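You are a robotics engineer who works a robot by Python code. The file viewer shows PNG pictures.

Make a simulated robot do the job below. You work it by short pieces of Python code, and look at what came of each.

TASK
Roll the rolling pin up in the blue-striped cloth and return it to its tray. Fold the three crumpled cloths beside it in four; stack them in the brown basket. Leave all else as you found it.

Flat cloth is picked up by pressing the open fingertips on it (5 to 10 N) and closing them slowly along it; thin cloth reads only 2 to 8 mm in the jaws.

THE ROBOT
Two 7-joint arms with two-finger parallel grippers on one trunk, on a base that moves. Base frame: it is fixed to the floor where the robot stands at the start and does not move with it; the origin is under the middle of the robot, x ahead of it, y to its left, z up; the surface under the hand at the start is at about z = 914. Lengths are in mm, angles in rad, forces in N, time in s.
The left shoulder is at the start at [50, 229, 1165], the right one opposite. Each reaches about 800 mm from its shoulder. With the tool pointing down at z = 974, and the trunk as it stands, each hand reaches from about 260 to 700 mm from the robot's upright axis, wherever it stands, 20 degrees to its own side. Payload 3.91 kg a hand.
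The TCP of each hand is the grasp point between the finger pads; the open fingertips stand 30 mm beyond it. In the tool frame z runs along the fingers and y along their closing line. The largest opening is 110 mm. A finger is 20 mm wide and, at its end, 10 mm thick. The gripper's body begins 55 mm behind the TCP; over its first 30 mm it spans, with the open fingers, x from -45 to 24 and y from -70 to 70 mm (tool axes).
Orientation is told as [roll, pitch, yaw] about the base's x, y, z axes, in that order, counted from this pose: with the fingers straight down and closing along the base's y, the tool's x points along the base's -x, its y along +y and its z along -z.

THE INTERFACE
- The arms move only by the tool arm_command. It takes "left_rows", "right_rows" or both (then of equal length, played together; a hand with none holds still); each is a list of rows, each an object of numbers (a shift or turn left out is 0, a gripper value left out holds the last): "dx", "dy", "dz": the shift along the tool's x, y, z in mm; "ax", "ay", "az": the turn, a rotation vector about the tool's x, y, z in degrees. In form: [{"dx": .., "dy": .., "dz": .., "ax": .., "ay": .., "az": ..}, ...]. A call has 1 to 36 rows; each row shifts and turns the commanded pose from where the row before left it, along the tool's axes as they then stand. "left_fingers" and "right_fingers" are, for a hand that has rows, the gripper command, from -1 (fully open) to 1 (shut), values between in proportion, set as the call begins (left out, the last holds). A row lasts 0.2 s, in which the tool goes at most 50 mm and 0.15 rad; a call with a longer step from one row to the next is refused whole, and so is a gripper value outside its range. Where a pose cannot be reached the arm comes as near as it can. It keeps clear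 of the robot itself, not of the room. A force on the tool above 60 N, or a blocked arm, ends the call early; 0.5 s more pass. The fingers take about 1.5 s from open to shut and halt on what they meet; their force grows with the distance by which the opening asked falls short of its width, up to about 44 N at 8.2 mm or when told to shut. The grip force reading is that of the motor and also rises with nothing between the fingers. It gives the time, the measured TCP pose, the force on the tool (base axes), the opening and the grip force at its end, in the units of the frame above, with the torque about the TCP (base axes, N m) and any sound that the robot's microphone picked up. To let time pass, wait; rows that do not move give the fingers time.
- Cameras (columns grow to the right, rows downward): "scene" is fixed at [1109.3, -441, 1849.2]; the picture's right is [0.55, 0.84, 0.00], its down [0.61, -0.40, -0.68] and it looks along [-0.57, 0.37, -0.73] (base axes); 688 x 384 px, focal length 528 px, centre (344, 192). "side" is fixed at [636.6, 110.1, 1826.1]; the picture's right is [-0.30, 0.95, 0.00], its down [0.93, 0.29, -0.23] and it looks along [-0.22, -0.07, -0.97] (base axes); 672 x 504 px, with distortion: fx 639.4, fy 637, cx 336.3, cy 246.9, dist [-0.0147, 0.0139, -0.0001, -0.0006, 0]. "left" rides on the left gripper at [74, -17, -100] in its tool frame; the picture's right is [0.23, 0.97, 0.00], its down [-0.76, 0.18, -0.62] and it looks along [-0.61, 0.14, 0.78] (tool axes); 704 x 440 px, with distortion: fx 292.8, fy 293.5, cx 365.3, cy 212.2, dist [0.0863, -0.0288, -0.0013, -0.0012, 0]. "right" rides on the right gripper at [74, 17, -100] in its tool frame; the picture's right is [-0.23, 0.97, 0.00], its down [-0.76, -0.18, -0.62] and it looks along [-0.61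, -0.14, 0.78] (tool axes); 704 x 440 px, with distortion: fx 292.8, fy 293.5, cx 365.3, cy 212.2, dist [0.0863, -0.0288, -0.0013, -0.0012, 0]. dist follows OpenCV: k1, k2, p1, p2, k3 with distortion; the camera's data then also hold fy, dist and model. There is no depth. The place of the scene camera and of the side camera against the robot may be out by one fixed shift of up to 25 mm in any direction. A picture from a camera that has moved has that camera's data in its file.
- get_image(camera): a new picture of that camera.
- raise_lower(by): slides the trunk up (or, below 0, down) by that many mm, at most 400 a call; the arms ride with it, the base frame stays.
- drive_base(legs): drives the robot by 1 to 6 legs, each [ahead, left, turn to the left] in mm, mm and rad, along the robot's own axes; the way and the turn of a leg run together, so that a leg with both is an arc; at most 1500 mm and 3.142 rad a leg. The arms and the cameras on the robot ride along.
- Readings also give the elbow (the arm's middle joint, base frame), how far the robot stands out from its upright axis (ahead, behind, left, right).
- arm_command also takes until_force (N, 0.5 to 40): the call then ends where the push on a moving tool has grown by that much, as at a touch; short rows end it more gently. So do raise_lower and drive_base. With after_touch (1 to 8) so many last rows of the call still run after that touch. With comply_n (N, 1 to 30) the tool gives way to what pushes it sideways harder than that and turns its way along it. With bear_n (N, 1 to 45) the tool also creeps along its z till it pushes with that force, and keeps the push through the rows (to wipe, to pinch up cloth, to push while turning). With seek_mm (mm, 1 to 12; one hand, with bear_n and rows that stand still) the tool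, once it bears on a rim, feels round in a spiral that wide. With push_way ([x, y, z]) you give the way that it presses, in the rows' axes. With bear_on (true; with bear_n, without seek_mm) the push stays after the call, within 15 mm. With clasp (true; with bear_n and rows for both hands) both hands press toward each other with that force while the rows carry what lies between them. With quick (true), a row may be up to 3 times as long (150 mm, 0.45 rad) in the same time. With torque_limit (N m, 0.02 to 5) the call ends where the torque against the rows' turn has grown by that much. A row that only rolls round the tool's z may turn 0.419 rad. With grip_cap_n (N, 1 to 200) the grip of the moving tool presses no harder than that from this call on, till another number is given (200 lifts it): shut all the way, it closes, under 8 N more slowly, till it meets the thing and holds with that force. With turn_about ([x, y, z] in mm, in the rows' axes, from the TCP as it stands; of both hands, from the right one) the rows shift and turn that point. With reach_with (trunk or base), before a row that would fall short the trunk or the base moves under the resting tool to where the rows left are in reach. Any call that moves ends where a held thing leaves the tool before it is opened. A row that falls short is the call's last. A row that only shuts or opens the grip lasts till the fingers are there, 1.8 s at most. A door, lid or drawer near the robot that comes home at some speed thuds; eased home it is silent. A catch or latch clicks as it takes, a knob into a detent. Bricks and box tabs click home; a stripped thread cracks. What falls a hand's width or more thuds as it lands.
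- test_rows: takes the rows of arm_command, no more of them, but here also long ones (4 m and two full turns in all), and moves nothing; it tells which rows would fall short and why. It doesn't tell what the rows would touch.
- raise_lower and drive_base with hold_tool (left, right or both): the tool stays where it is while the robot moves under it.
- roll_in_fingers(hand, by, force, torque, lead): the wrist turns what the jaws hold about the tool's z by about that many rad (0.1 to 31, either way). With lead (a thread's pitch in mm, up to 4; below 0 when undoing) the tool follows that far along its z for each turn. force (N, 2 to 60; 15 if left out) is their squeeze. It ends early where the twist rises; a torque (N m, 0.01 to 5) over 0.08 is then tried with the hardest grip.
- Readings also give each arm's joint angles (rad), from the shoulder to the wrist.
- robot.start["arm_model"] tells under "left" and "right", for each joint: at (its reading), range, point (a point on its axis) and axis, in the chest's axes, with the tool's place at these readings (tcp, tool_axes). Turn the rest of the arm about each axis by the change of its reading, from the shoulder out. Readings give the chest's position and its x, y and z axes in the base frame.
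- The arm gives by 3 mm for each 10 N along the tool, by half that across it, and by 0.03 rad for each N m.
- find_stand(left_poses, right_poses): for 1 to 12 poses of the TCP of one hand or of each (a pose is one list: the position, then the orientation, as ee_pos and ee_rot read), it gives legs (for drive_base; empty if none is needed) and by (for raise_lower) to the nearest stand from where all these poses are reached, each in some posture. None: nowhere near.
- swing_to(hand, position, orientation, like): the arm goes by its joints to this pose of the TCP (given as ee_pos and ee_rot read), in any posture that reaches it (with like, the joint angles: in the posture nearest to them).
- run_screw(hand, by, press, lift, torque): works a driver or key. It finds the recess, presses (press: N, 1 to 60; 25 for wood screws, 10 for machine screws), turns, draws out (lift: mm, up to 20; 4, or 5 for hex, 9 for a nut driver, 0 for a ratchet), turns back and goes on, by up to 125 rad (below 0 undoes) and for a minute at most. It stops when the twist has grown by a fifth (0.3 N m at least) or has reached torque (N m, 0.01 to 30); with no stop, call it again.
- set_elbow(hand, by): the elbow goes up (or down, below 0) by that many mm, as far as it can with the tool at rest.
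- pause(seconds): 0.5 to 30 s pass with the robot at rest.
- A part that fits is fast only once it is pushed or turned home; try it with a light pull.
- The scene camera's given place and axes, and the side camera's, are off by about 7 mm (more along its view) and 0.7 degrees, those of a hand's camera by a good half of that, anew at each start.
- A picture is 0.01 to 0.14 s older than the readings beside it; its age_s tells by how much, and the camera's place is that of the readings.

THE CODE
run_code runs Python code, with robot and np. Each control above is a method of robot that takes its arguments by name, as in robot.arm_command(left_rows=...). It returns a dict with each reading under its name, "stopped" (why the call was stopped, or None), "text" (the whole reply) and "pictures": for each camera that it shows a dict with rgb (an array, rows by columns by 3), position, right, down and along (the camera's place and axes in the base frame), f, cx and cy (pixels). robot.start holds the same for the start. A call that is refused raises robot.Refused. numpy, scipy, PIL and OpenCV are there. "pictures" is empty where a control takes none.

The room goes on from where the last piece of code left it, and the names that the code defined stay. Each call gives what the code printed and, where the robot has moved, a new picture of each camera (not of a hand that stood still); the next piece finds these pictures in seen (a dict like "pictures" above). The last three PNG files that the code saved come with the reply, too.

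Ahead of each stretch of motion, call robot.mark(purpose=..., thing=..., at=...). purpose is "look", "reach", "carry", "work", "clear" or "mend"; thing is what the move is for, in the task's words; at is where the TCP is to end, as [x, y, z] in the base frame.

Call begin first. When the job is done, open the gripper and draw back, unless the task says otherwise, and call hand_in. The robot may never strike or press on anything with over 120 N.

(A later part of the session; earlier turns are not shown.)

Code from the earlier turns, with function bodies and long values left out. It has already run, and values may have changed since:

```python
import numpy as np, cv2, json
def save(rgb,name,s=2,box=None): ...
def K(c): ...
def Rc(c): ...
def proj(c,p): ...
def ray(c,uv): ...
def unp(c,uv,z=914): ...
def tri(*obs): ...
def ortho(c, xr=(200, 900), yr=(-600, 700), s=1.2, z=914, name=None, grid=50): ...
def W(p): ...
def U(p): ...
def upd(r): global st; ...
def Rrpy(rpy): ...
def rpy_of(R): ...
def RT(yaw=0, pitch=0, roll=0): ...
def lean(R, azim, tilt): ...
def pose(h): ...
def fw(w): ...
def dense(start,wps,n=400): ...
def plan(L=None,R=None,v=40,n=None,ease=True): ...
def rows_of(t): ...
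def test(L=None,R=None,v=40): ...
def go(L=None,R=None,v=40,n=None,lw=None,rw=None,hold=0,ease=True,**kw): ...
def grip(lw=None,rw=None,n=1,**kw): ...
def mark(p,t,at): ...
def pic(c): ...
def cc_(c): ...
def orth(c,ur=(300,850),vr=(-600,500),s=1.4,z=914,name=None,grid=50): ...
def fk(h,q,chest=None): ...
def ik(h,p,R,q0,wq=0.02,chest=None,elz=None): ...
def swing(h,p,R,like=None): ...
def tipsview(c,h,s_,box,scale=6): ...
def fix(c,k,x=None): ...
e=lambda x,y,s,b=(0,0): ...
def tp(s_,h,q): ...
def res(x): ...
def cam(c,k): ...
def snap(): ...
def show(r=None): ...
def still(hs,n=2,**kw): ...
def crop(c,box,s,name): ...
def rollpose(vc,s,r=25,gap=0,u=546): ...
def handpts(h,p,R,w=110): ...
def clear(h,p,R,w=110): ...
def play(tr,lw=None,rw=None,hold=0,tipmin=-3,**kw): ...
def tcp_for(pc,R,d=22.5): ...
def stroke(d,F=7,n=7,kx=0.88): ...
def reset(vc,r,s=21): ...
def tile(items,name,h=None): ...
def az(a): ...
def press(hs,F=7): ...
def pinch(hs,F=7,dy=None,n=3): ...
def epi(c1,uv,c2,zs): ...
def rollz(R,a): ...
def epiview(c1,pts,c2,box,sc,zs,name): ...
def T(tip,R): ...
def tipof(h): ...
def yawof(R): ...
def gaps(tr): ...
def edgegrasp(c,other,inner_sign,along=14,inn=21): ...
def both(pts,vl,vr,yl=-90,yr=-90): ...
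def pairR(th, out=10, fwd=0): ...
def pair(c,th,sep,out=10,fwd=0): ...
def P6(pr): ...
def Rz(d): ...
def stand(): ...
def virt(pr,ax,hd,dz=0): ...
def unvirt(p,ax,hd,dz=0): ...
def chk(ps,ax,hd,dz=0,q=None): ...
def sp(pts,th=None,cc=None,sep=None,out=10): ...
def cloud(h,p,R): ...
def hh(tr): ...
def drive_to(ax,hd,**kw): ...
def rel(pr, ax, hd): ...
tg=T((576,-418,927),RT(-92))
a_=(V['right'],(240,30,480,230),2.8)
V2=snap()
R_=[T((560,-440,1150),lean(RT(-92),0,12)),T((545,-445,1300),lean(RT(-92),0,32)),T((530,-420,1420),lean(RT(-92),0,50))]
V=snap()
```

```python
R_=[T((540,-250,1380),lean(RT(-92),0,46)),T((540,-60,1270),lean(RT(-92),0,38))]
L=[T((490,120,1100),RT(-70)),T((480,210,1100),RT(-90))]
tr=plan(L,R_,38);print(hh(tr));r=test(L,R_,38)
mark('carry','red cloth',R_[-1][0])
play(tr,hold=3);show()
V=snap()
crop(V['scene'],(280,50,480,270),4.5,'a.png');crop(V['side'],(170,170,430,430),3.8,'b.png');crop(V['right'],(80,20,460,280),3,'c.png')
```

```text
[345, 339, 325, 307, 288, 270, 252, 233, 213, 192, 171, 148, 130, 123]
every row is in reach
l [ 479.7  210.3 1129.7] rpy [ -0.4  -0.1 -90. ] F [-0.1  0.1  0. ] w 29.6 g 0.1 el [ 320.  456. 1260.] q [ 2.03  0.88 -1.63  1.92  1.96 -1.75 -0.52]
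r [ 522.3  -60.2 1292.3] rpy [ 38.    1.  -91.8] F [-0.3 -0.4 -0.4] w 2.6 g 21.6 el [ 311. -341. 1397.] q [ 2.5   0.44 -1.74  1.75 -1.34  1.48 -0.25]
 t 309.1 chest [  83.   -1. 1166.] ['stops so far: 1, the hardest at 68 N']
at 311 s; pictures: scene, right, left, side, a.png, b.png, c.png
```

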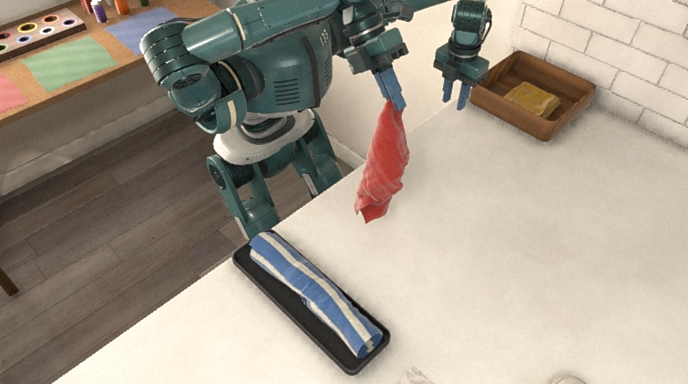

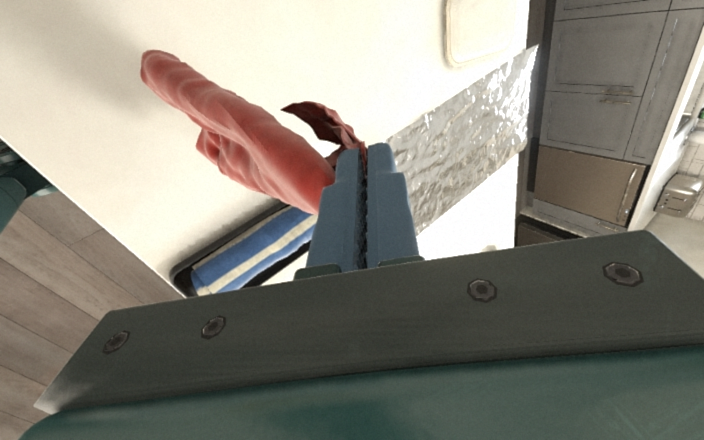

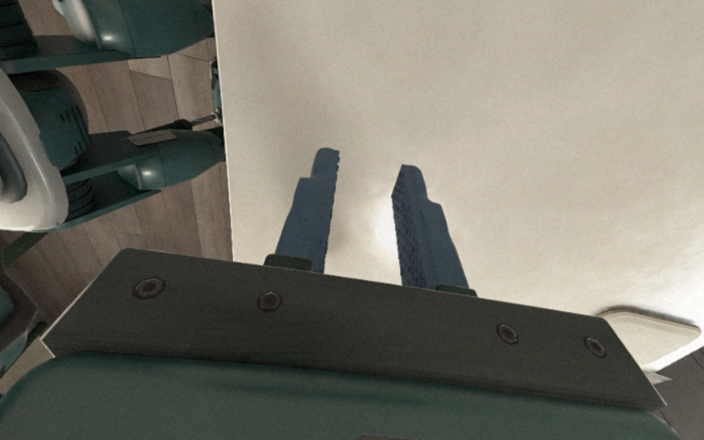

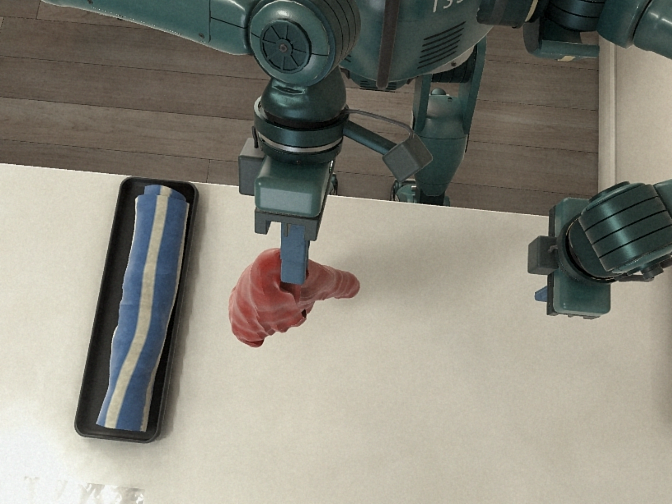

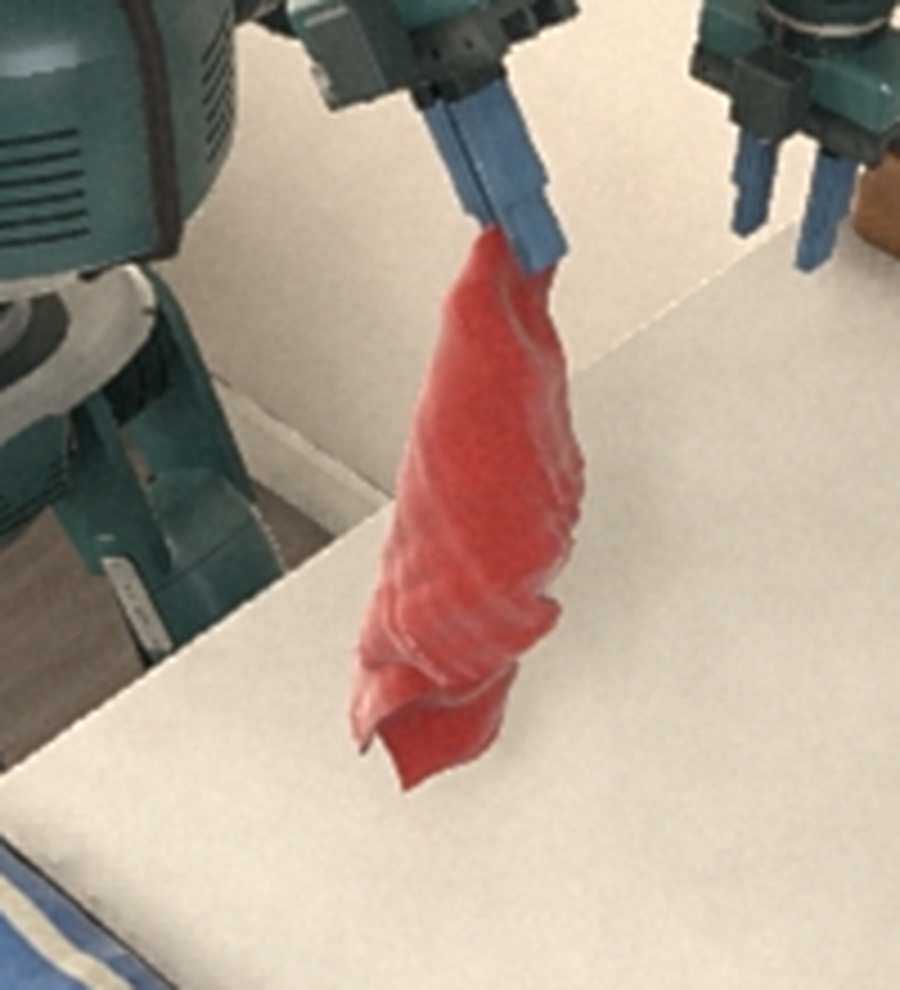

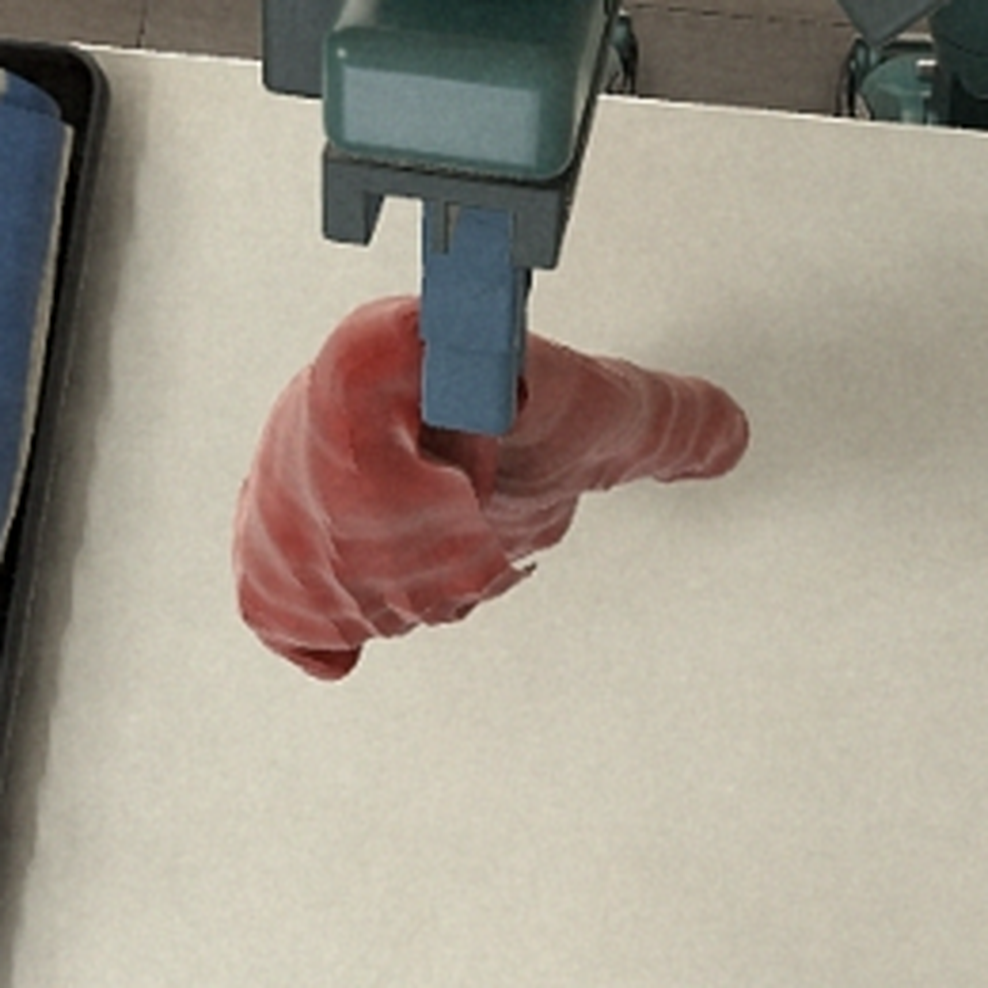

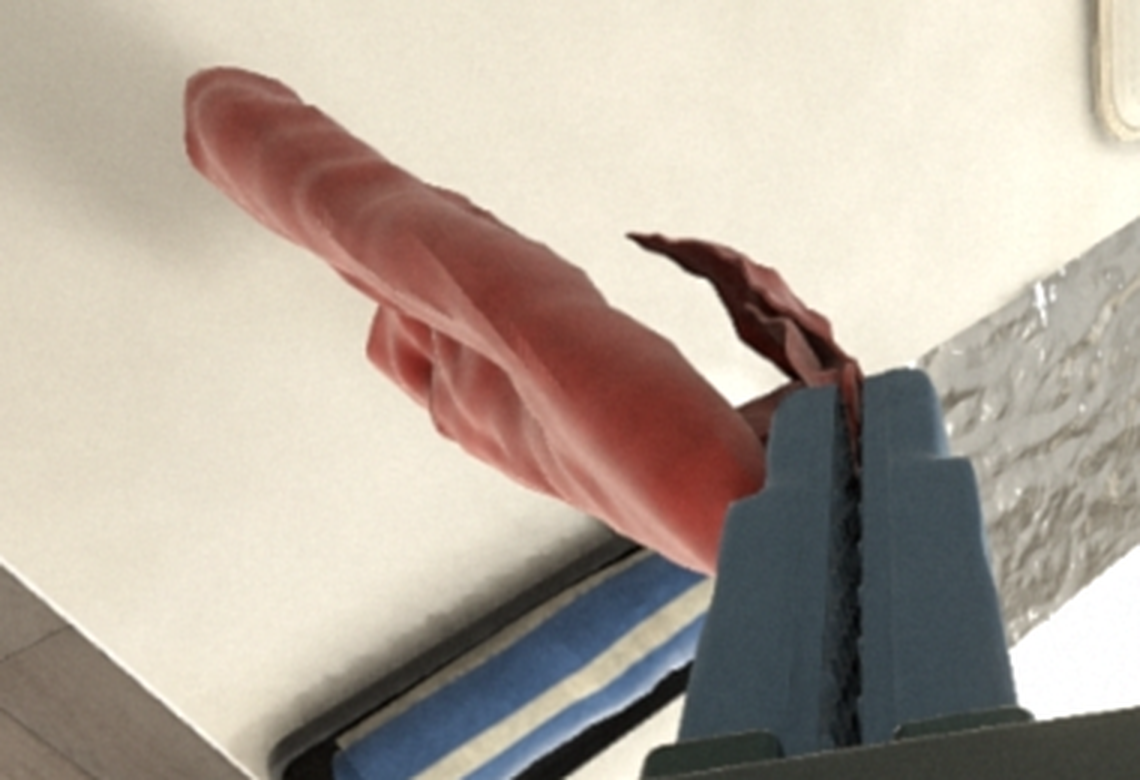

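```python
V=snap();tp_=tipof('right');print(tp_)
crop(V['scene'],(340,80,440,240),6,'a.png');crop(V['side'],(215,235,375,360),6,'b.png');crop(V['right'],(120,30,400,230),4,'c.png')
p_=tri((V['right'],(289,98.3)),(V['side'],(310.8,319.2)));print(p_,np.linalg.norm(p_[0]-tp_),proj(V['scene'],p_[0]))
for z in(940,960,980,1000,1020):
    q=unp(V['scene'],[(370,225.5)],z)[0];print(q.round(),np.linalg.norm(q-tp_).round(),proj(V['side'],q).round(),proj(V['right'],q).round())
p_=tri((V['right'],(143,52)),(V['side'],(366,283)));print(p_,np.linalg.norm(p_[0]-tp_),proj(V['scene'],p_[0]))
```

```text
[ 540.78841696  -60.37149166 1268.65893668]
(array([ 563.3,  -49.5, 1143.2]), [1.2, 1.2]) 127.92539034776895 [[406.22163797 161.26838603]]
[516. -89. 940.] 331.0 [[292. 300.]] [[204. 127.]]
[ 527. -102.  960.] 312.0 [[280. 304.]] [[222. 135.]]
[ 538. -114.  980.] 294.0 [[269. 309.]] [[240. 143.]]
[ 549. -126. 1000.] 277.0 [[257. 314.]] [[258. 152.]]
[ 559. -138. 1020.] 261.0 [[244. 319.]] [[276. 160.]]
(array([ 499.9,    4.4, 1047. ]), [3.8, 3.8]) 234.5205598334519 [[396.7041735  166.72976559]]
at 312 s; pictures: a.png, b.png, c.png
```

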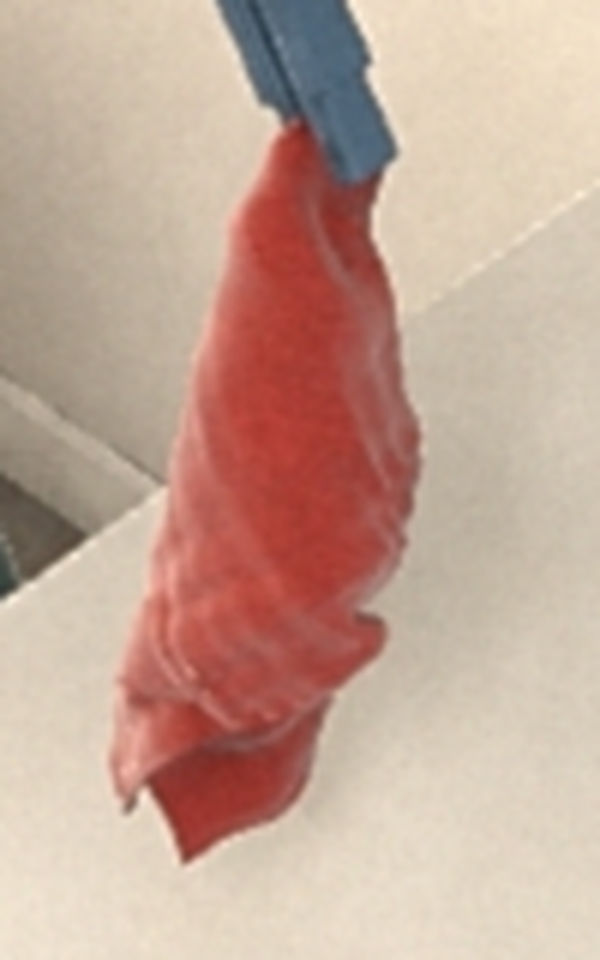

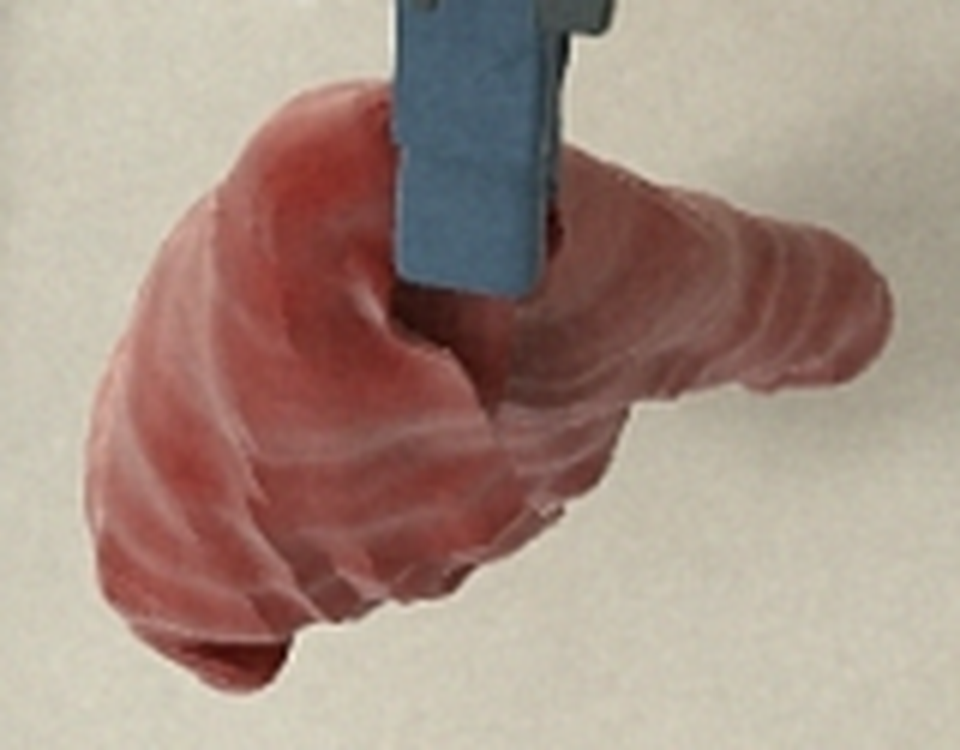

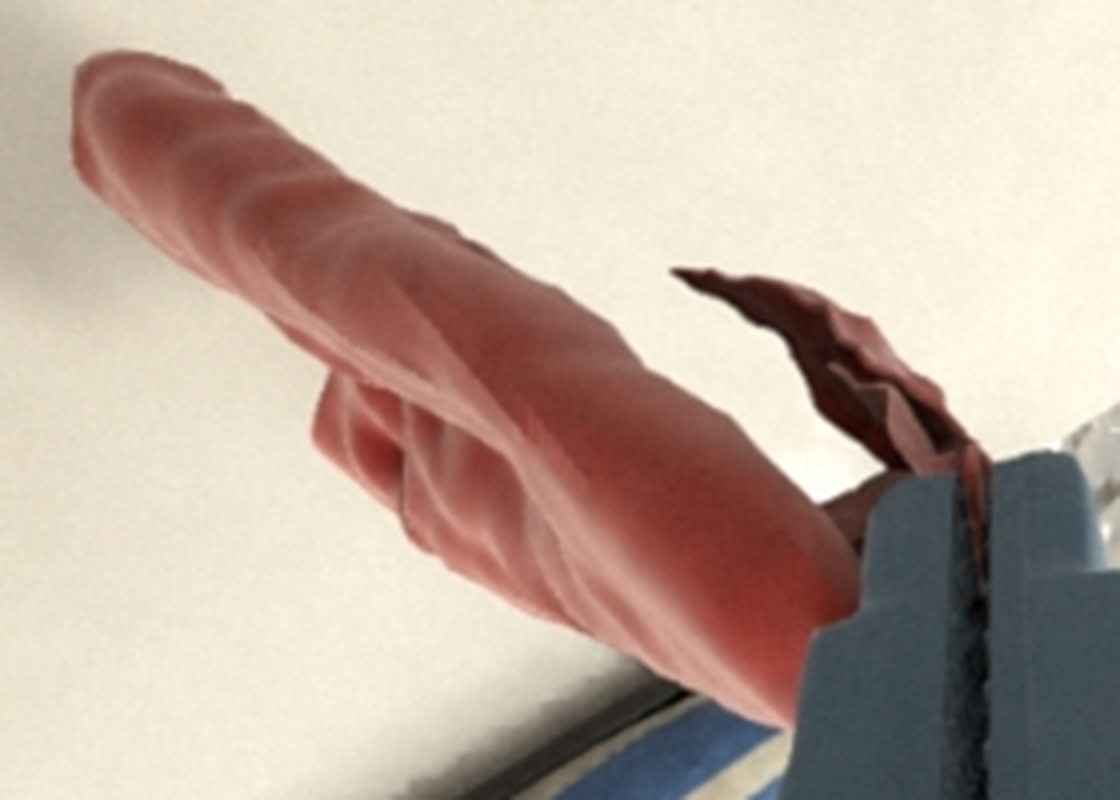

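```python
R_=[T((535,40,1262),lean(RT(-55),35,34)),T((525,140,1240),lean(RT(-15),75,30)),T((520,150,1205),lean(RT(-5),85,28)),T((518,90,1160),lean(RT(0),90,26)),T((515,10,1085),lean(RT(0),90,22)),T((512,-75,1005),lean(RT(0),90,16)),T((510,-150,935),lean(RT(0),90,8))]
L=[T((470,290,1090),RT(-90)),T((465,340,1085),RT(-90)),T((465,350,1082),RT(-90)),T((468,345,1078),RT(-90)),T((475,320,1065),RT(-90)),T((485,290,1045),RT(-90)),T((495,262,1025),RT(-90))]
tr=plan(L,R_,34);print(hh(tr),len(tr['left']));r=test(L,R_,34)
if 'every row is in reach' in r['text'] and min(hh(tr))>25:
    mark('work','red cloth',R_[-1][0])
    play(tr,hold=1);show()
    V=snap()
    ortho(V['side'],(380,680),(-200,260),2.6,920,'a.png')
    crop(V['scene'],(300,130,500,290),5,'c.png')
```

```text
[123, 124, 129, 134, 139, 144, 148, 152, 154, 155, 155, 154, 147, 140, 136, 133, 131, 143, 173, 194, 208, 221, 236, 250, 262, 275, 289, 303, 314, 318] 30
every row is in reach
l [ 495.1  261.9 1055.1] rpy [  0.3   0.2 -90. ] F [0.  0.1 0.1] w 29.6 g 0.0 el [ 296.  486. 1222.] q [ 1.91  1.03 -1.72  1.96  1.78 -1.63 -0.66]
r [ 509.7 -153.9  964.3] rpy [8.3 0.2 0.2] F [-0.4 -0.3 -0.2] w 2.6 g 21.6 el [ 362. -440. 1191.] q [ 1.7   0.82 -1.77  1.94 -1.46  1.31 -2.04]
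 t 318.5 chest [  83.   -1. 1166.] ['stops so far: 1, the hardest at 68 N']
at 319 s; pictures: scene, right, left, side, a.png, c.png
```

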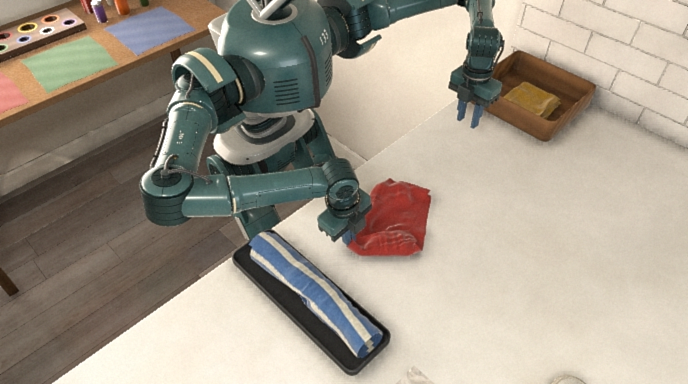

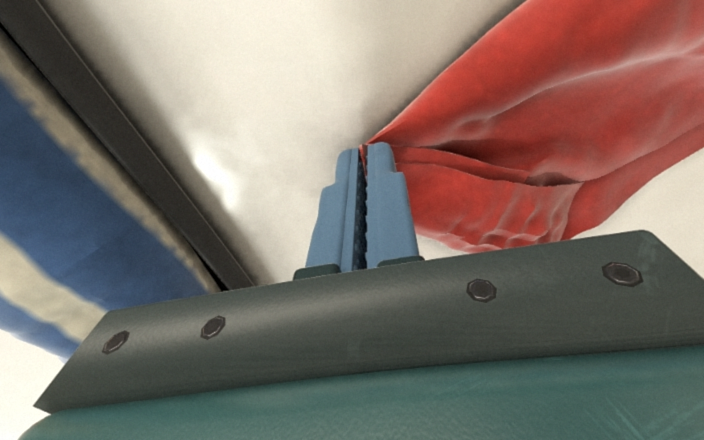

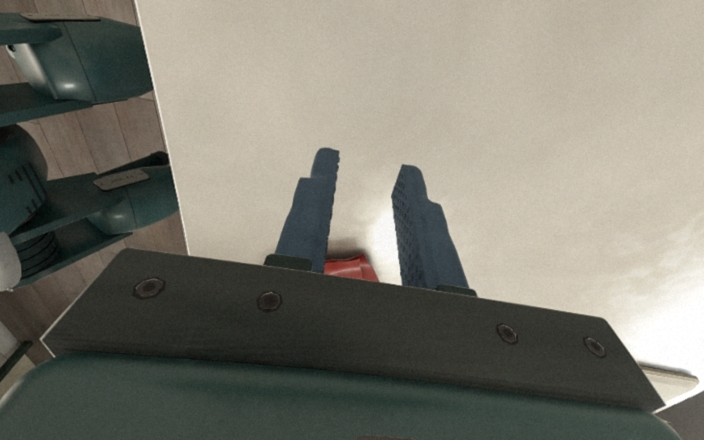

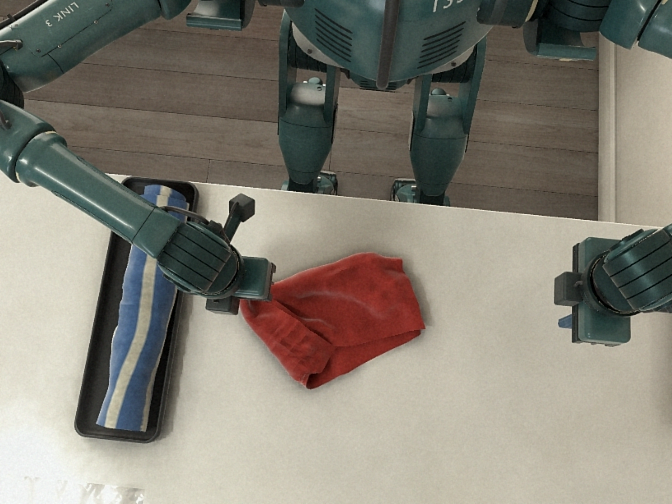

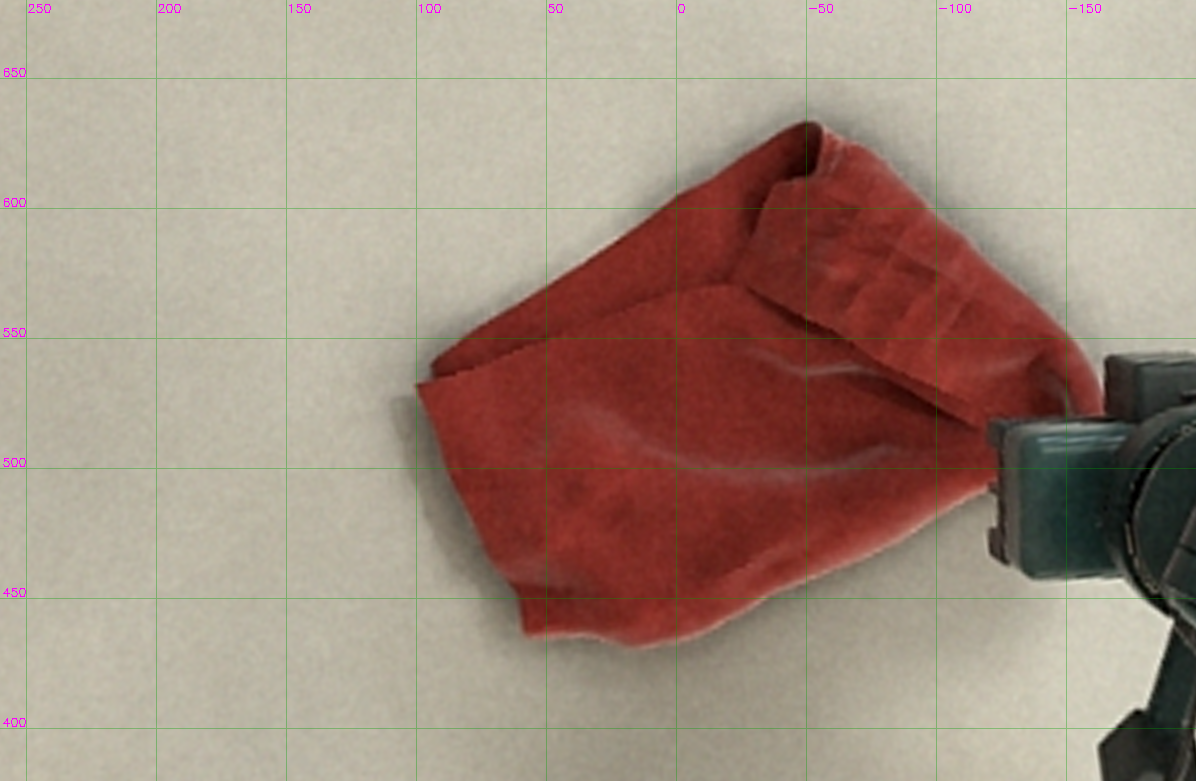

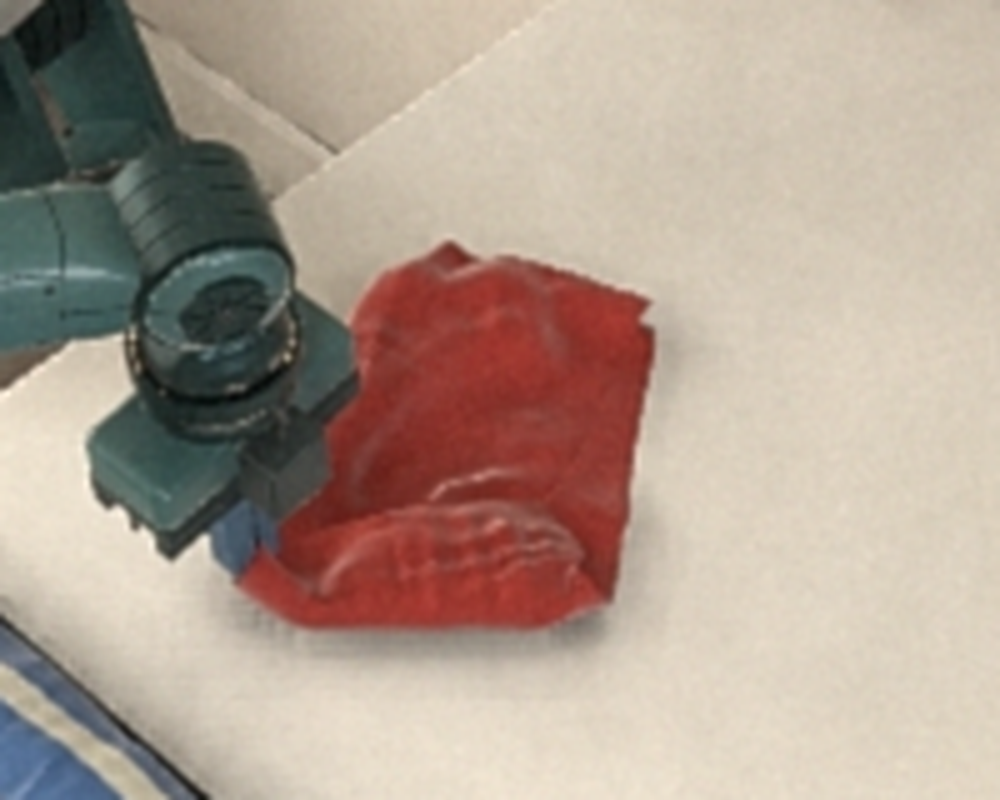

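```python
p_,Rr=pose('right')
mark('clear','red cloth',p_+[0,0,50])
go(R=[(p_+[0,-6,-9],Rr)],n=2)
grip(rw=32)
R_=[(p_+[0,-12,18],Rr),T((512,-150,985),RT(-25))];L=[T((510,190,1005),RT(-85)),T((530,115,975),RT(-75))]
tr=plan(L,R_,36);print(hh(tr));play(tr);show()
V=snap()
crop(V['right'],(230,0,630,260),3,'a.png');crop(V['left'],(200,60,520,290),3.6,'b.png')
crop(V['scene'],(320,160,460,280),7,'c.png')
```

```text
[325, 314, 287, 258, 230, 203, 178, 157, 138, 129]
l [ 530.5  114.9 1005.8] rpy [ -0.1   0.  -75.1] F [-0.2  0.  -0.1] w 29.6 g 0.1 el [ 394.  381. 1225.] q [ 1.8   0.57 -1.77  1.77  1.75 -1.46 -0.15]
r [ 512.1 -149.5 1014.8] rpy [  0.   -0.2 -25.2] F [ 0.1 -0.5 -0.2] w 31.6 g 0.1 el [ 377. -417. 1224.] q [ 1.82  0.72 -1.75  1.9  -1.4   1.5  -1.53]
 t 322.4 chest [  83.   -1. 1167.] ['stops so far: 1, the hardest at 68 N']
at 322 s; pictures: scene, right, left, side, a.png, b.png, c.png
```

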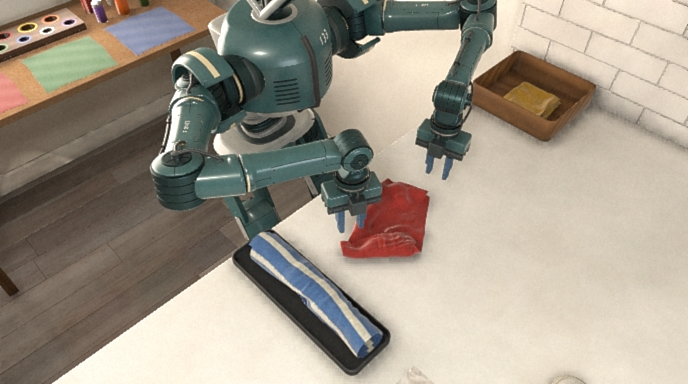

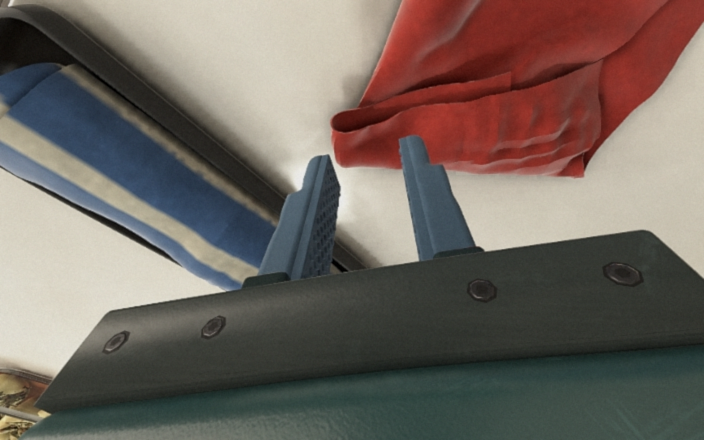

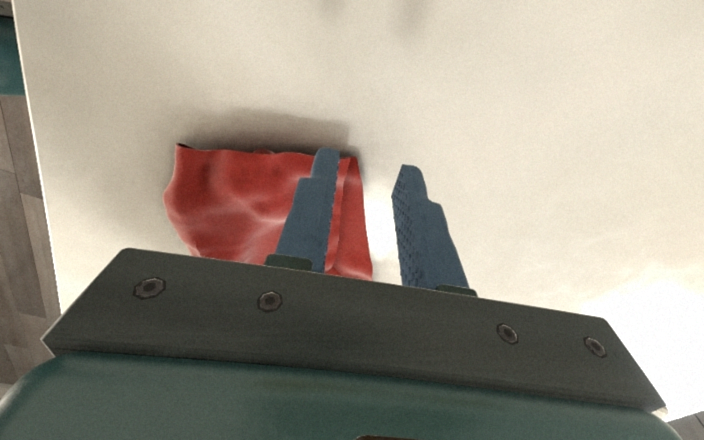

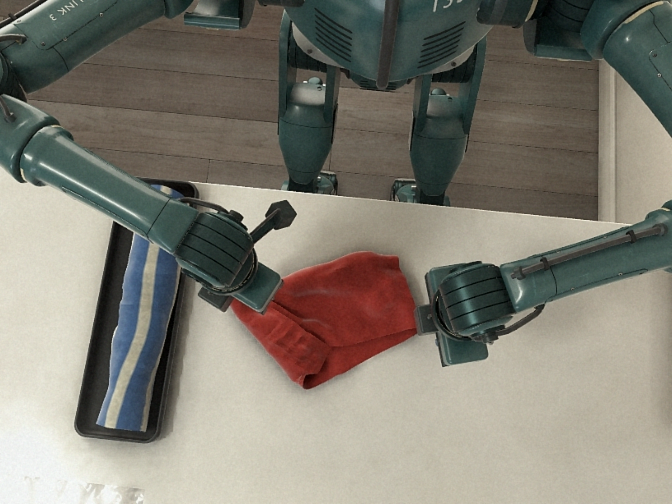

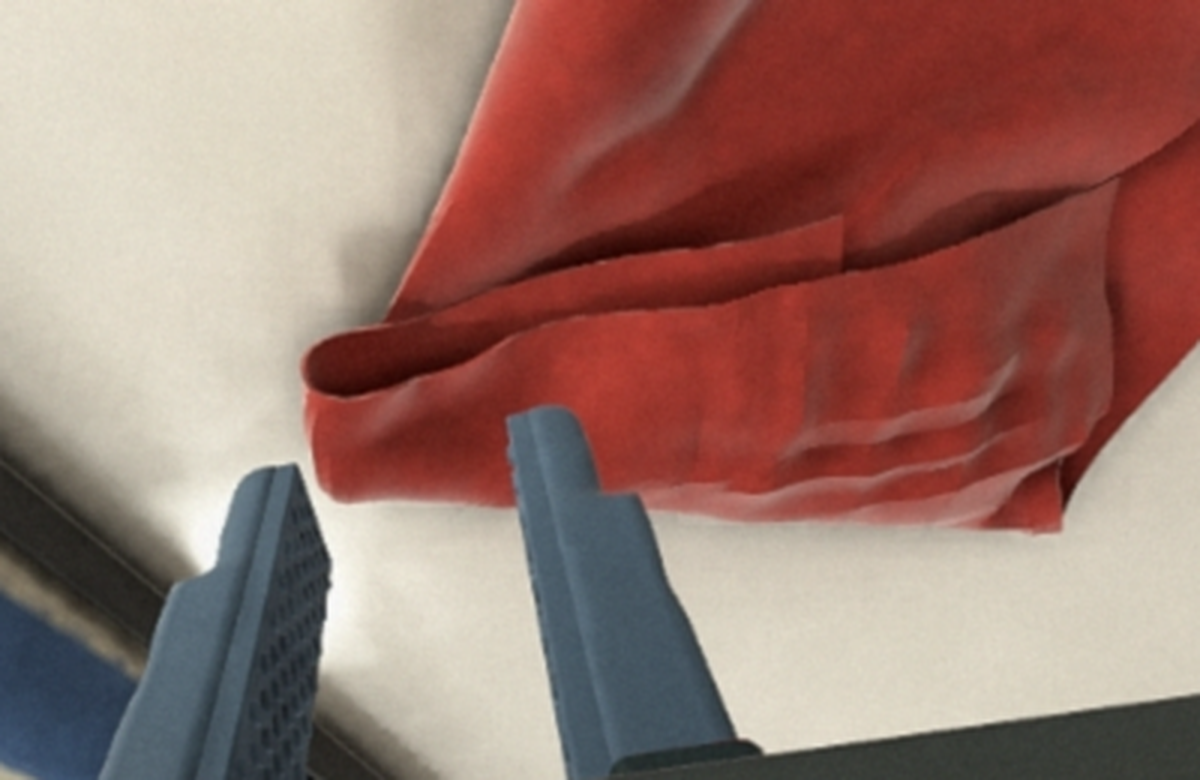

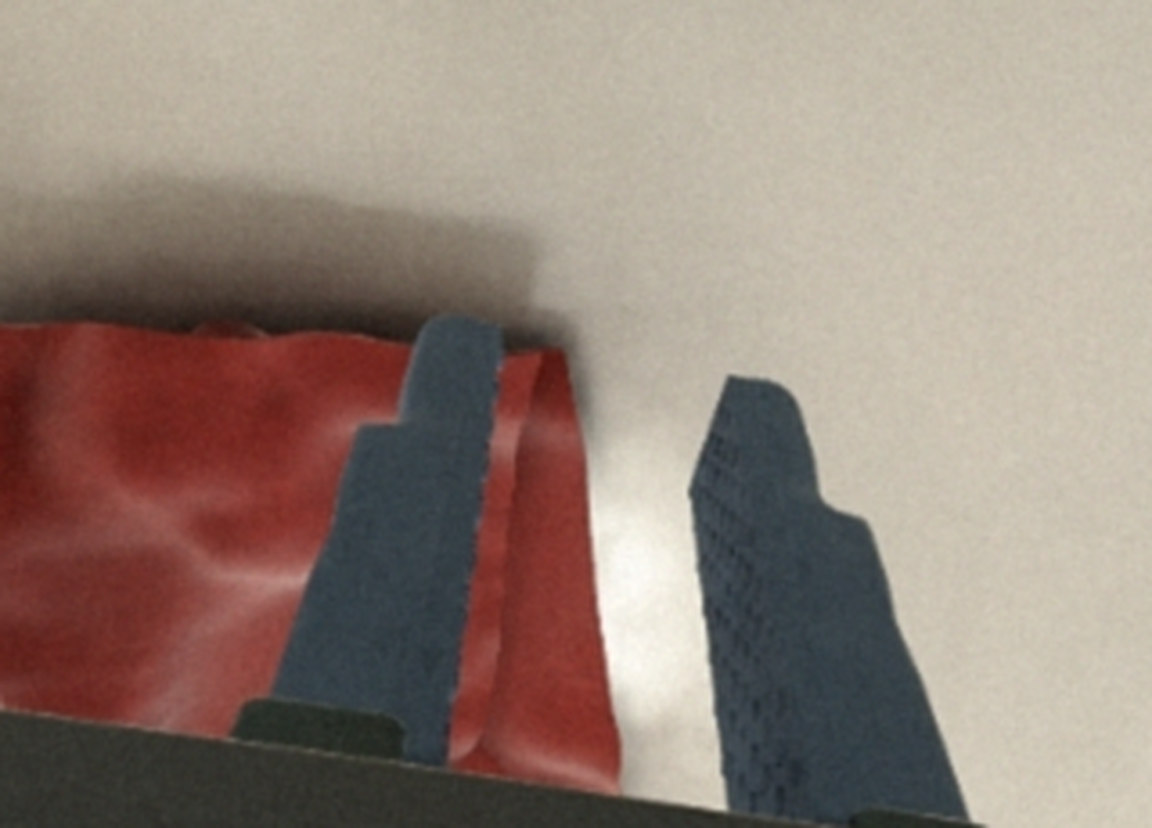

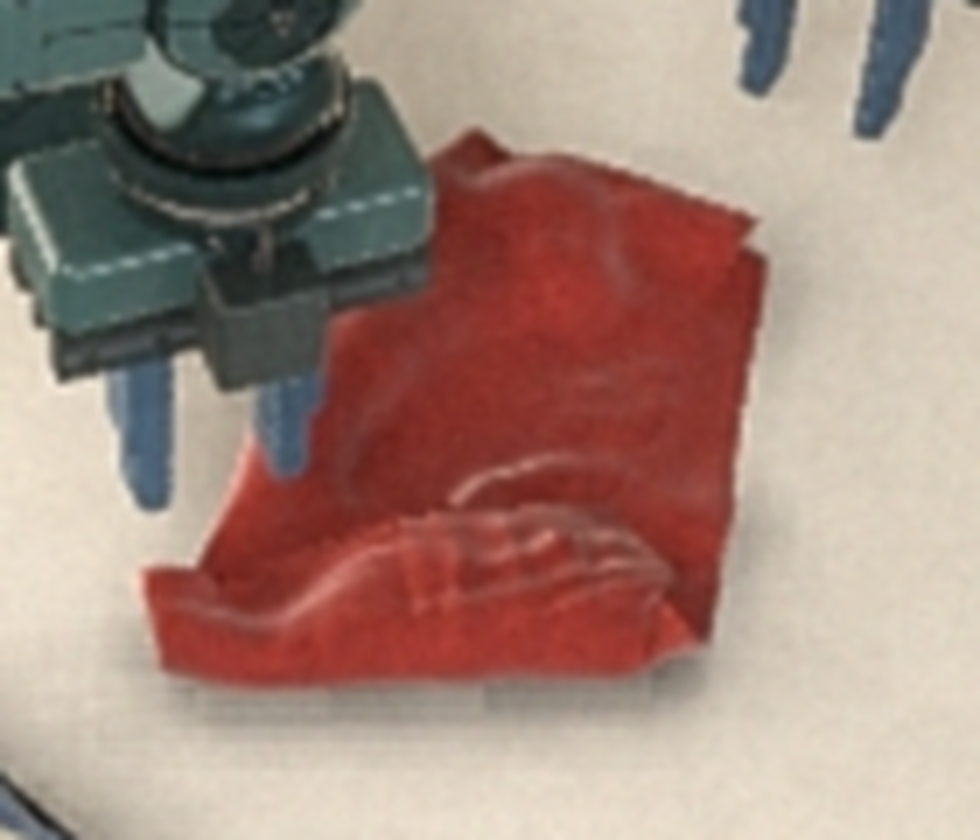

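```python
pD=tri((V['left'],(200+541/3.6,60+352/3.6)),(V['scene'],(320+760/7,160+220/7)));print(pD)
pC=tri((V['left'],(200+566/3.6,60+351/3.6)),(V['scene'],(320+767/7,160+257/7)));print(pC)
pS=tri((V['left'],(178,146)),(V['scene'],(320+475/7,160+130/7)));print(pS)
ortho(V['side'],(400,600),(-40,160),4.5,922,'a.png',grid=20)
ortho(V['left'],(400,600),(-40,160),4.5,pD[0][2],'b.png',grid=20)
```

```text
(array([530.4,  94.9, 925.5]), [2.0, 2.0])
(array([537.2,  92.1, 914.4]), [2.3, 2.3])
(array([434.5,  54.1, 930.3]), [3.7, 3.7])
at 322 s; pictures: a.png, b.png
```

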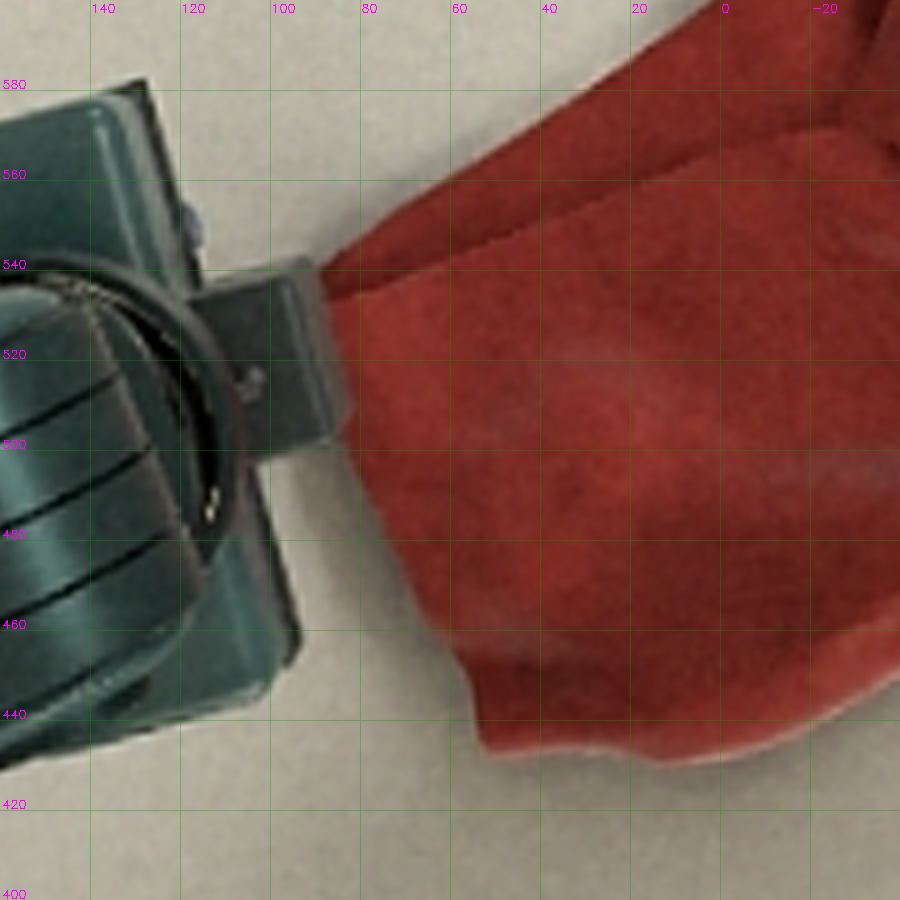

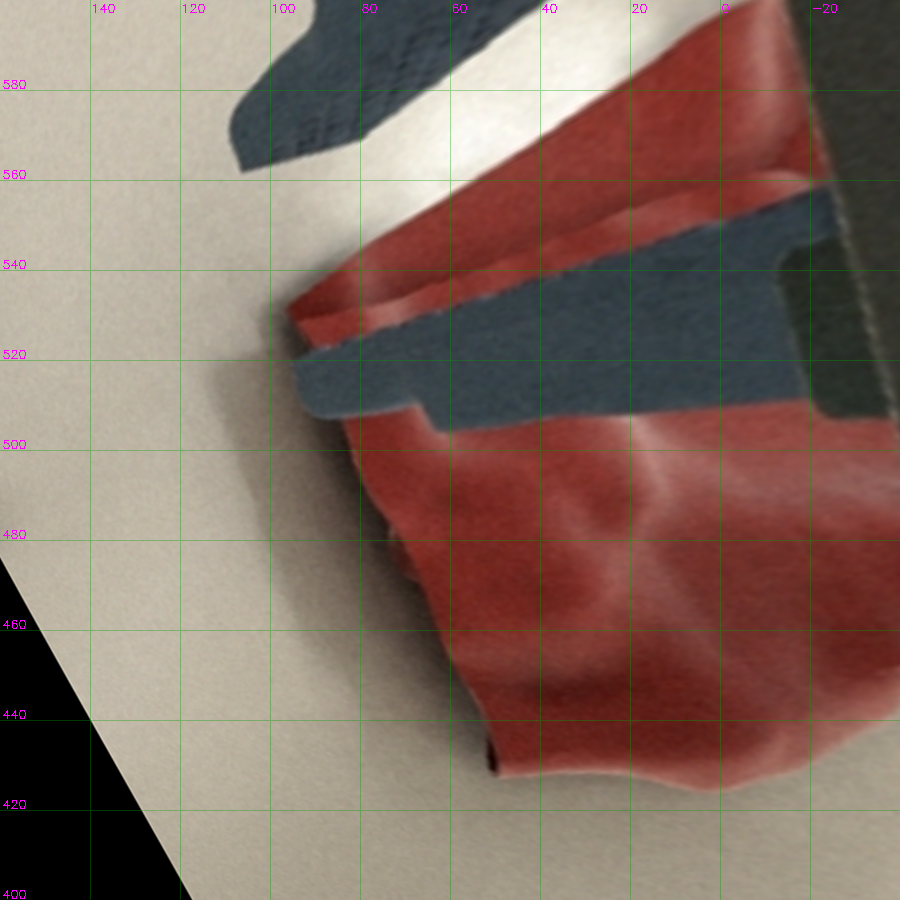

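```python
Rr=lean(RT(22),113,8);gD=np.array([522.4,78.6])
R_=[T((515,-20,990),lean(RT(5),113,4)),T((gD[0],gD[1]-3,955),Rr),T((gD[0],gD[1],923),Rr)]
L=[T((540,200,990),RT(-65)),T((550,265,990),RT(-55)),T((552,275,988),RT(-52))]
tr=plan(L,R_,36);print(hh(tr));r=test(L,R_,36)
if 'every row is in reach' in r['text'] and min(hh(tr))>25:
    mark('reach','red cloth',R_[-1][0])
    play(tr,rw=30);press(['right'],6);show();print(tipof('right'))
    V=snap()
    crop(V['right'],(270,70,490,230),5,'a.png');crop(V['left'],(230,120,490,300),4,'b.png')
```

```text
[129, 129, 124, 113, 104, 96, 88, 74, 58, 53, 56, 59]
every row is in reach
l [ 551.9  274.4 1017.9] rpy [ -0.1   0.  -52. ] F [-0.1 -0.2  0.1] w 29.6 g 0.0 el [ 322.  468. 1215.] q [ 1.84  0.94 -1.8   1.73  1.73 -1.53 -0.14]
r [523.8  75.1 948.2] rpy [ 7.8 -0.1 21.9] F [ 0.4 -1.6  7.1] w 31.7 g 0.4 el [ 446. -234. 1176.] q [ 1.61  0.09 -1.72  1.42 -1.43  1.32 -2.2 ]
 t 326.5 chest [  83.   -1. 1166.] ['stops so far: 1, the hardest at 68 N']
[522.37466022  78.91999546 918.47707208]
at 327 s; pictures: scene, right, left, side, a.png, b.png
```

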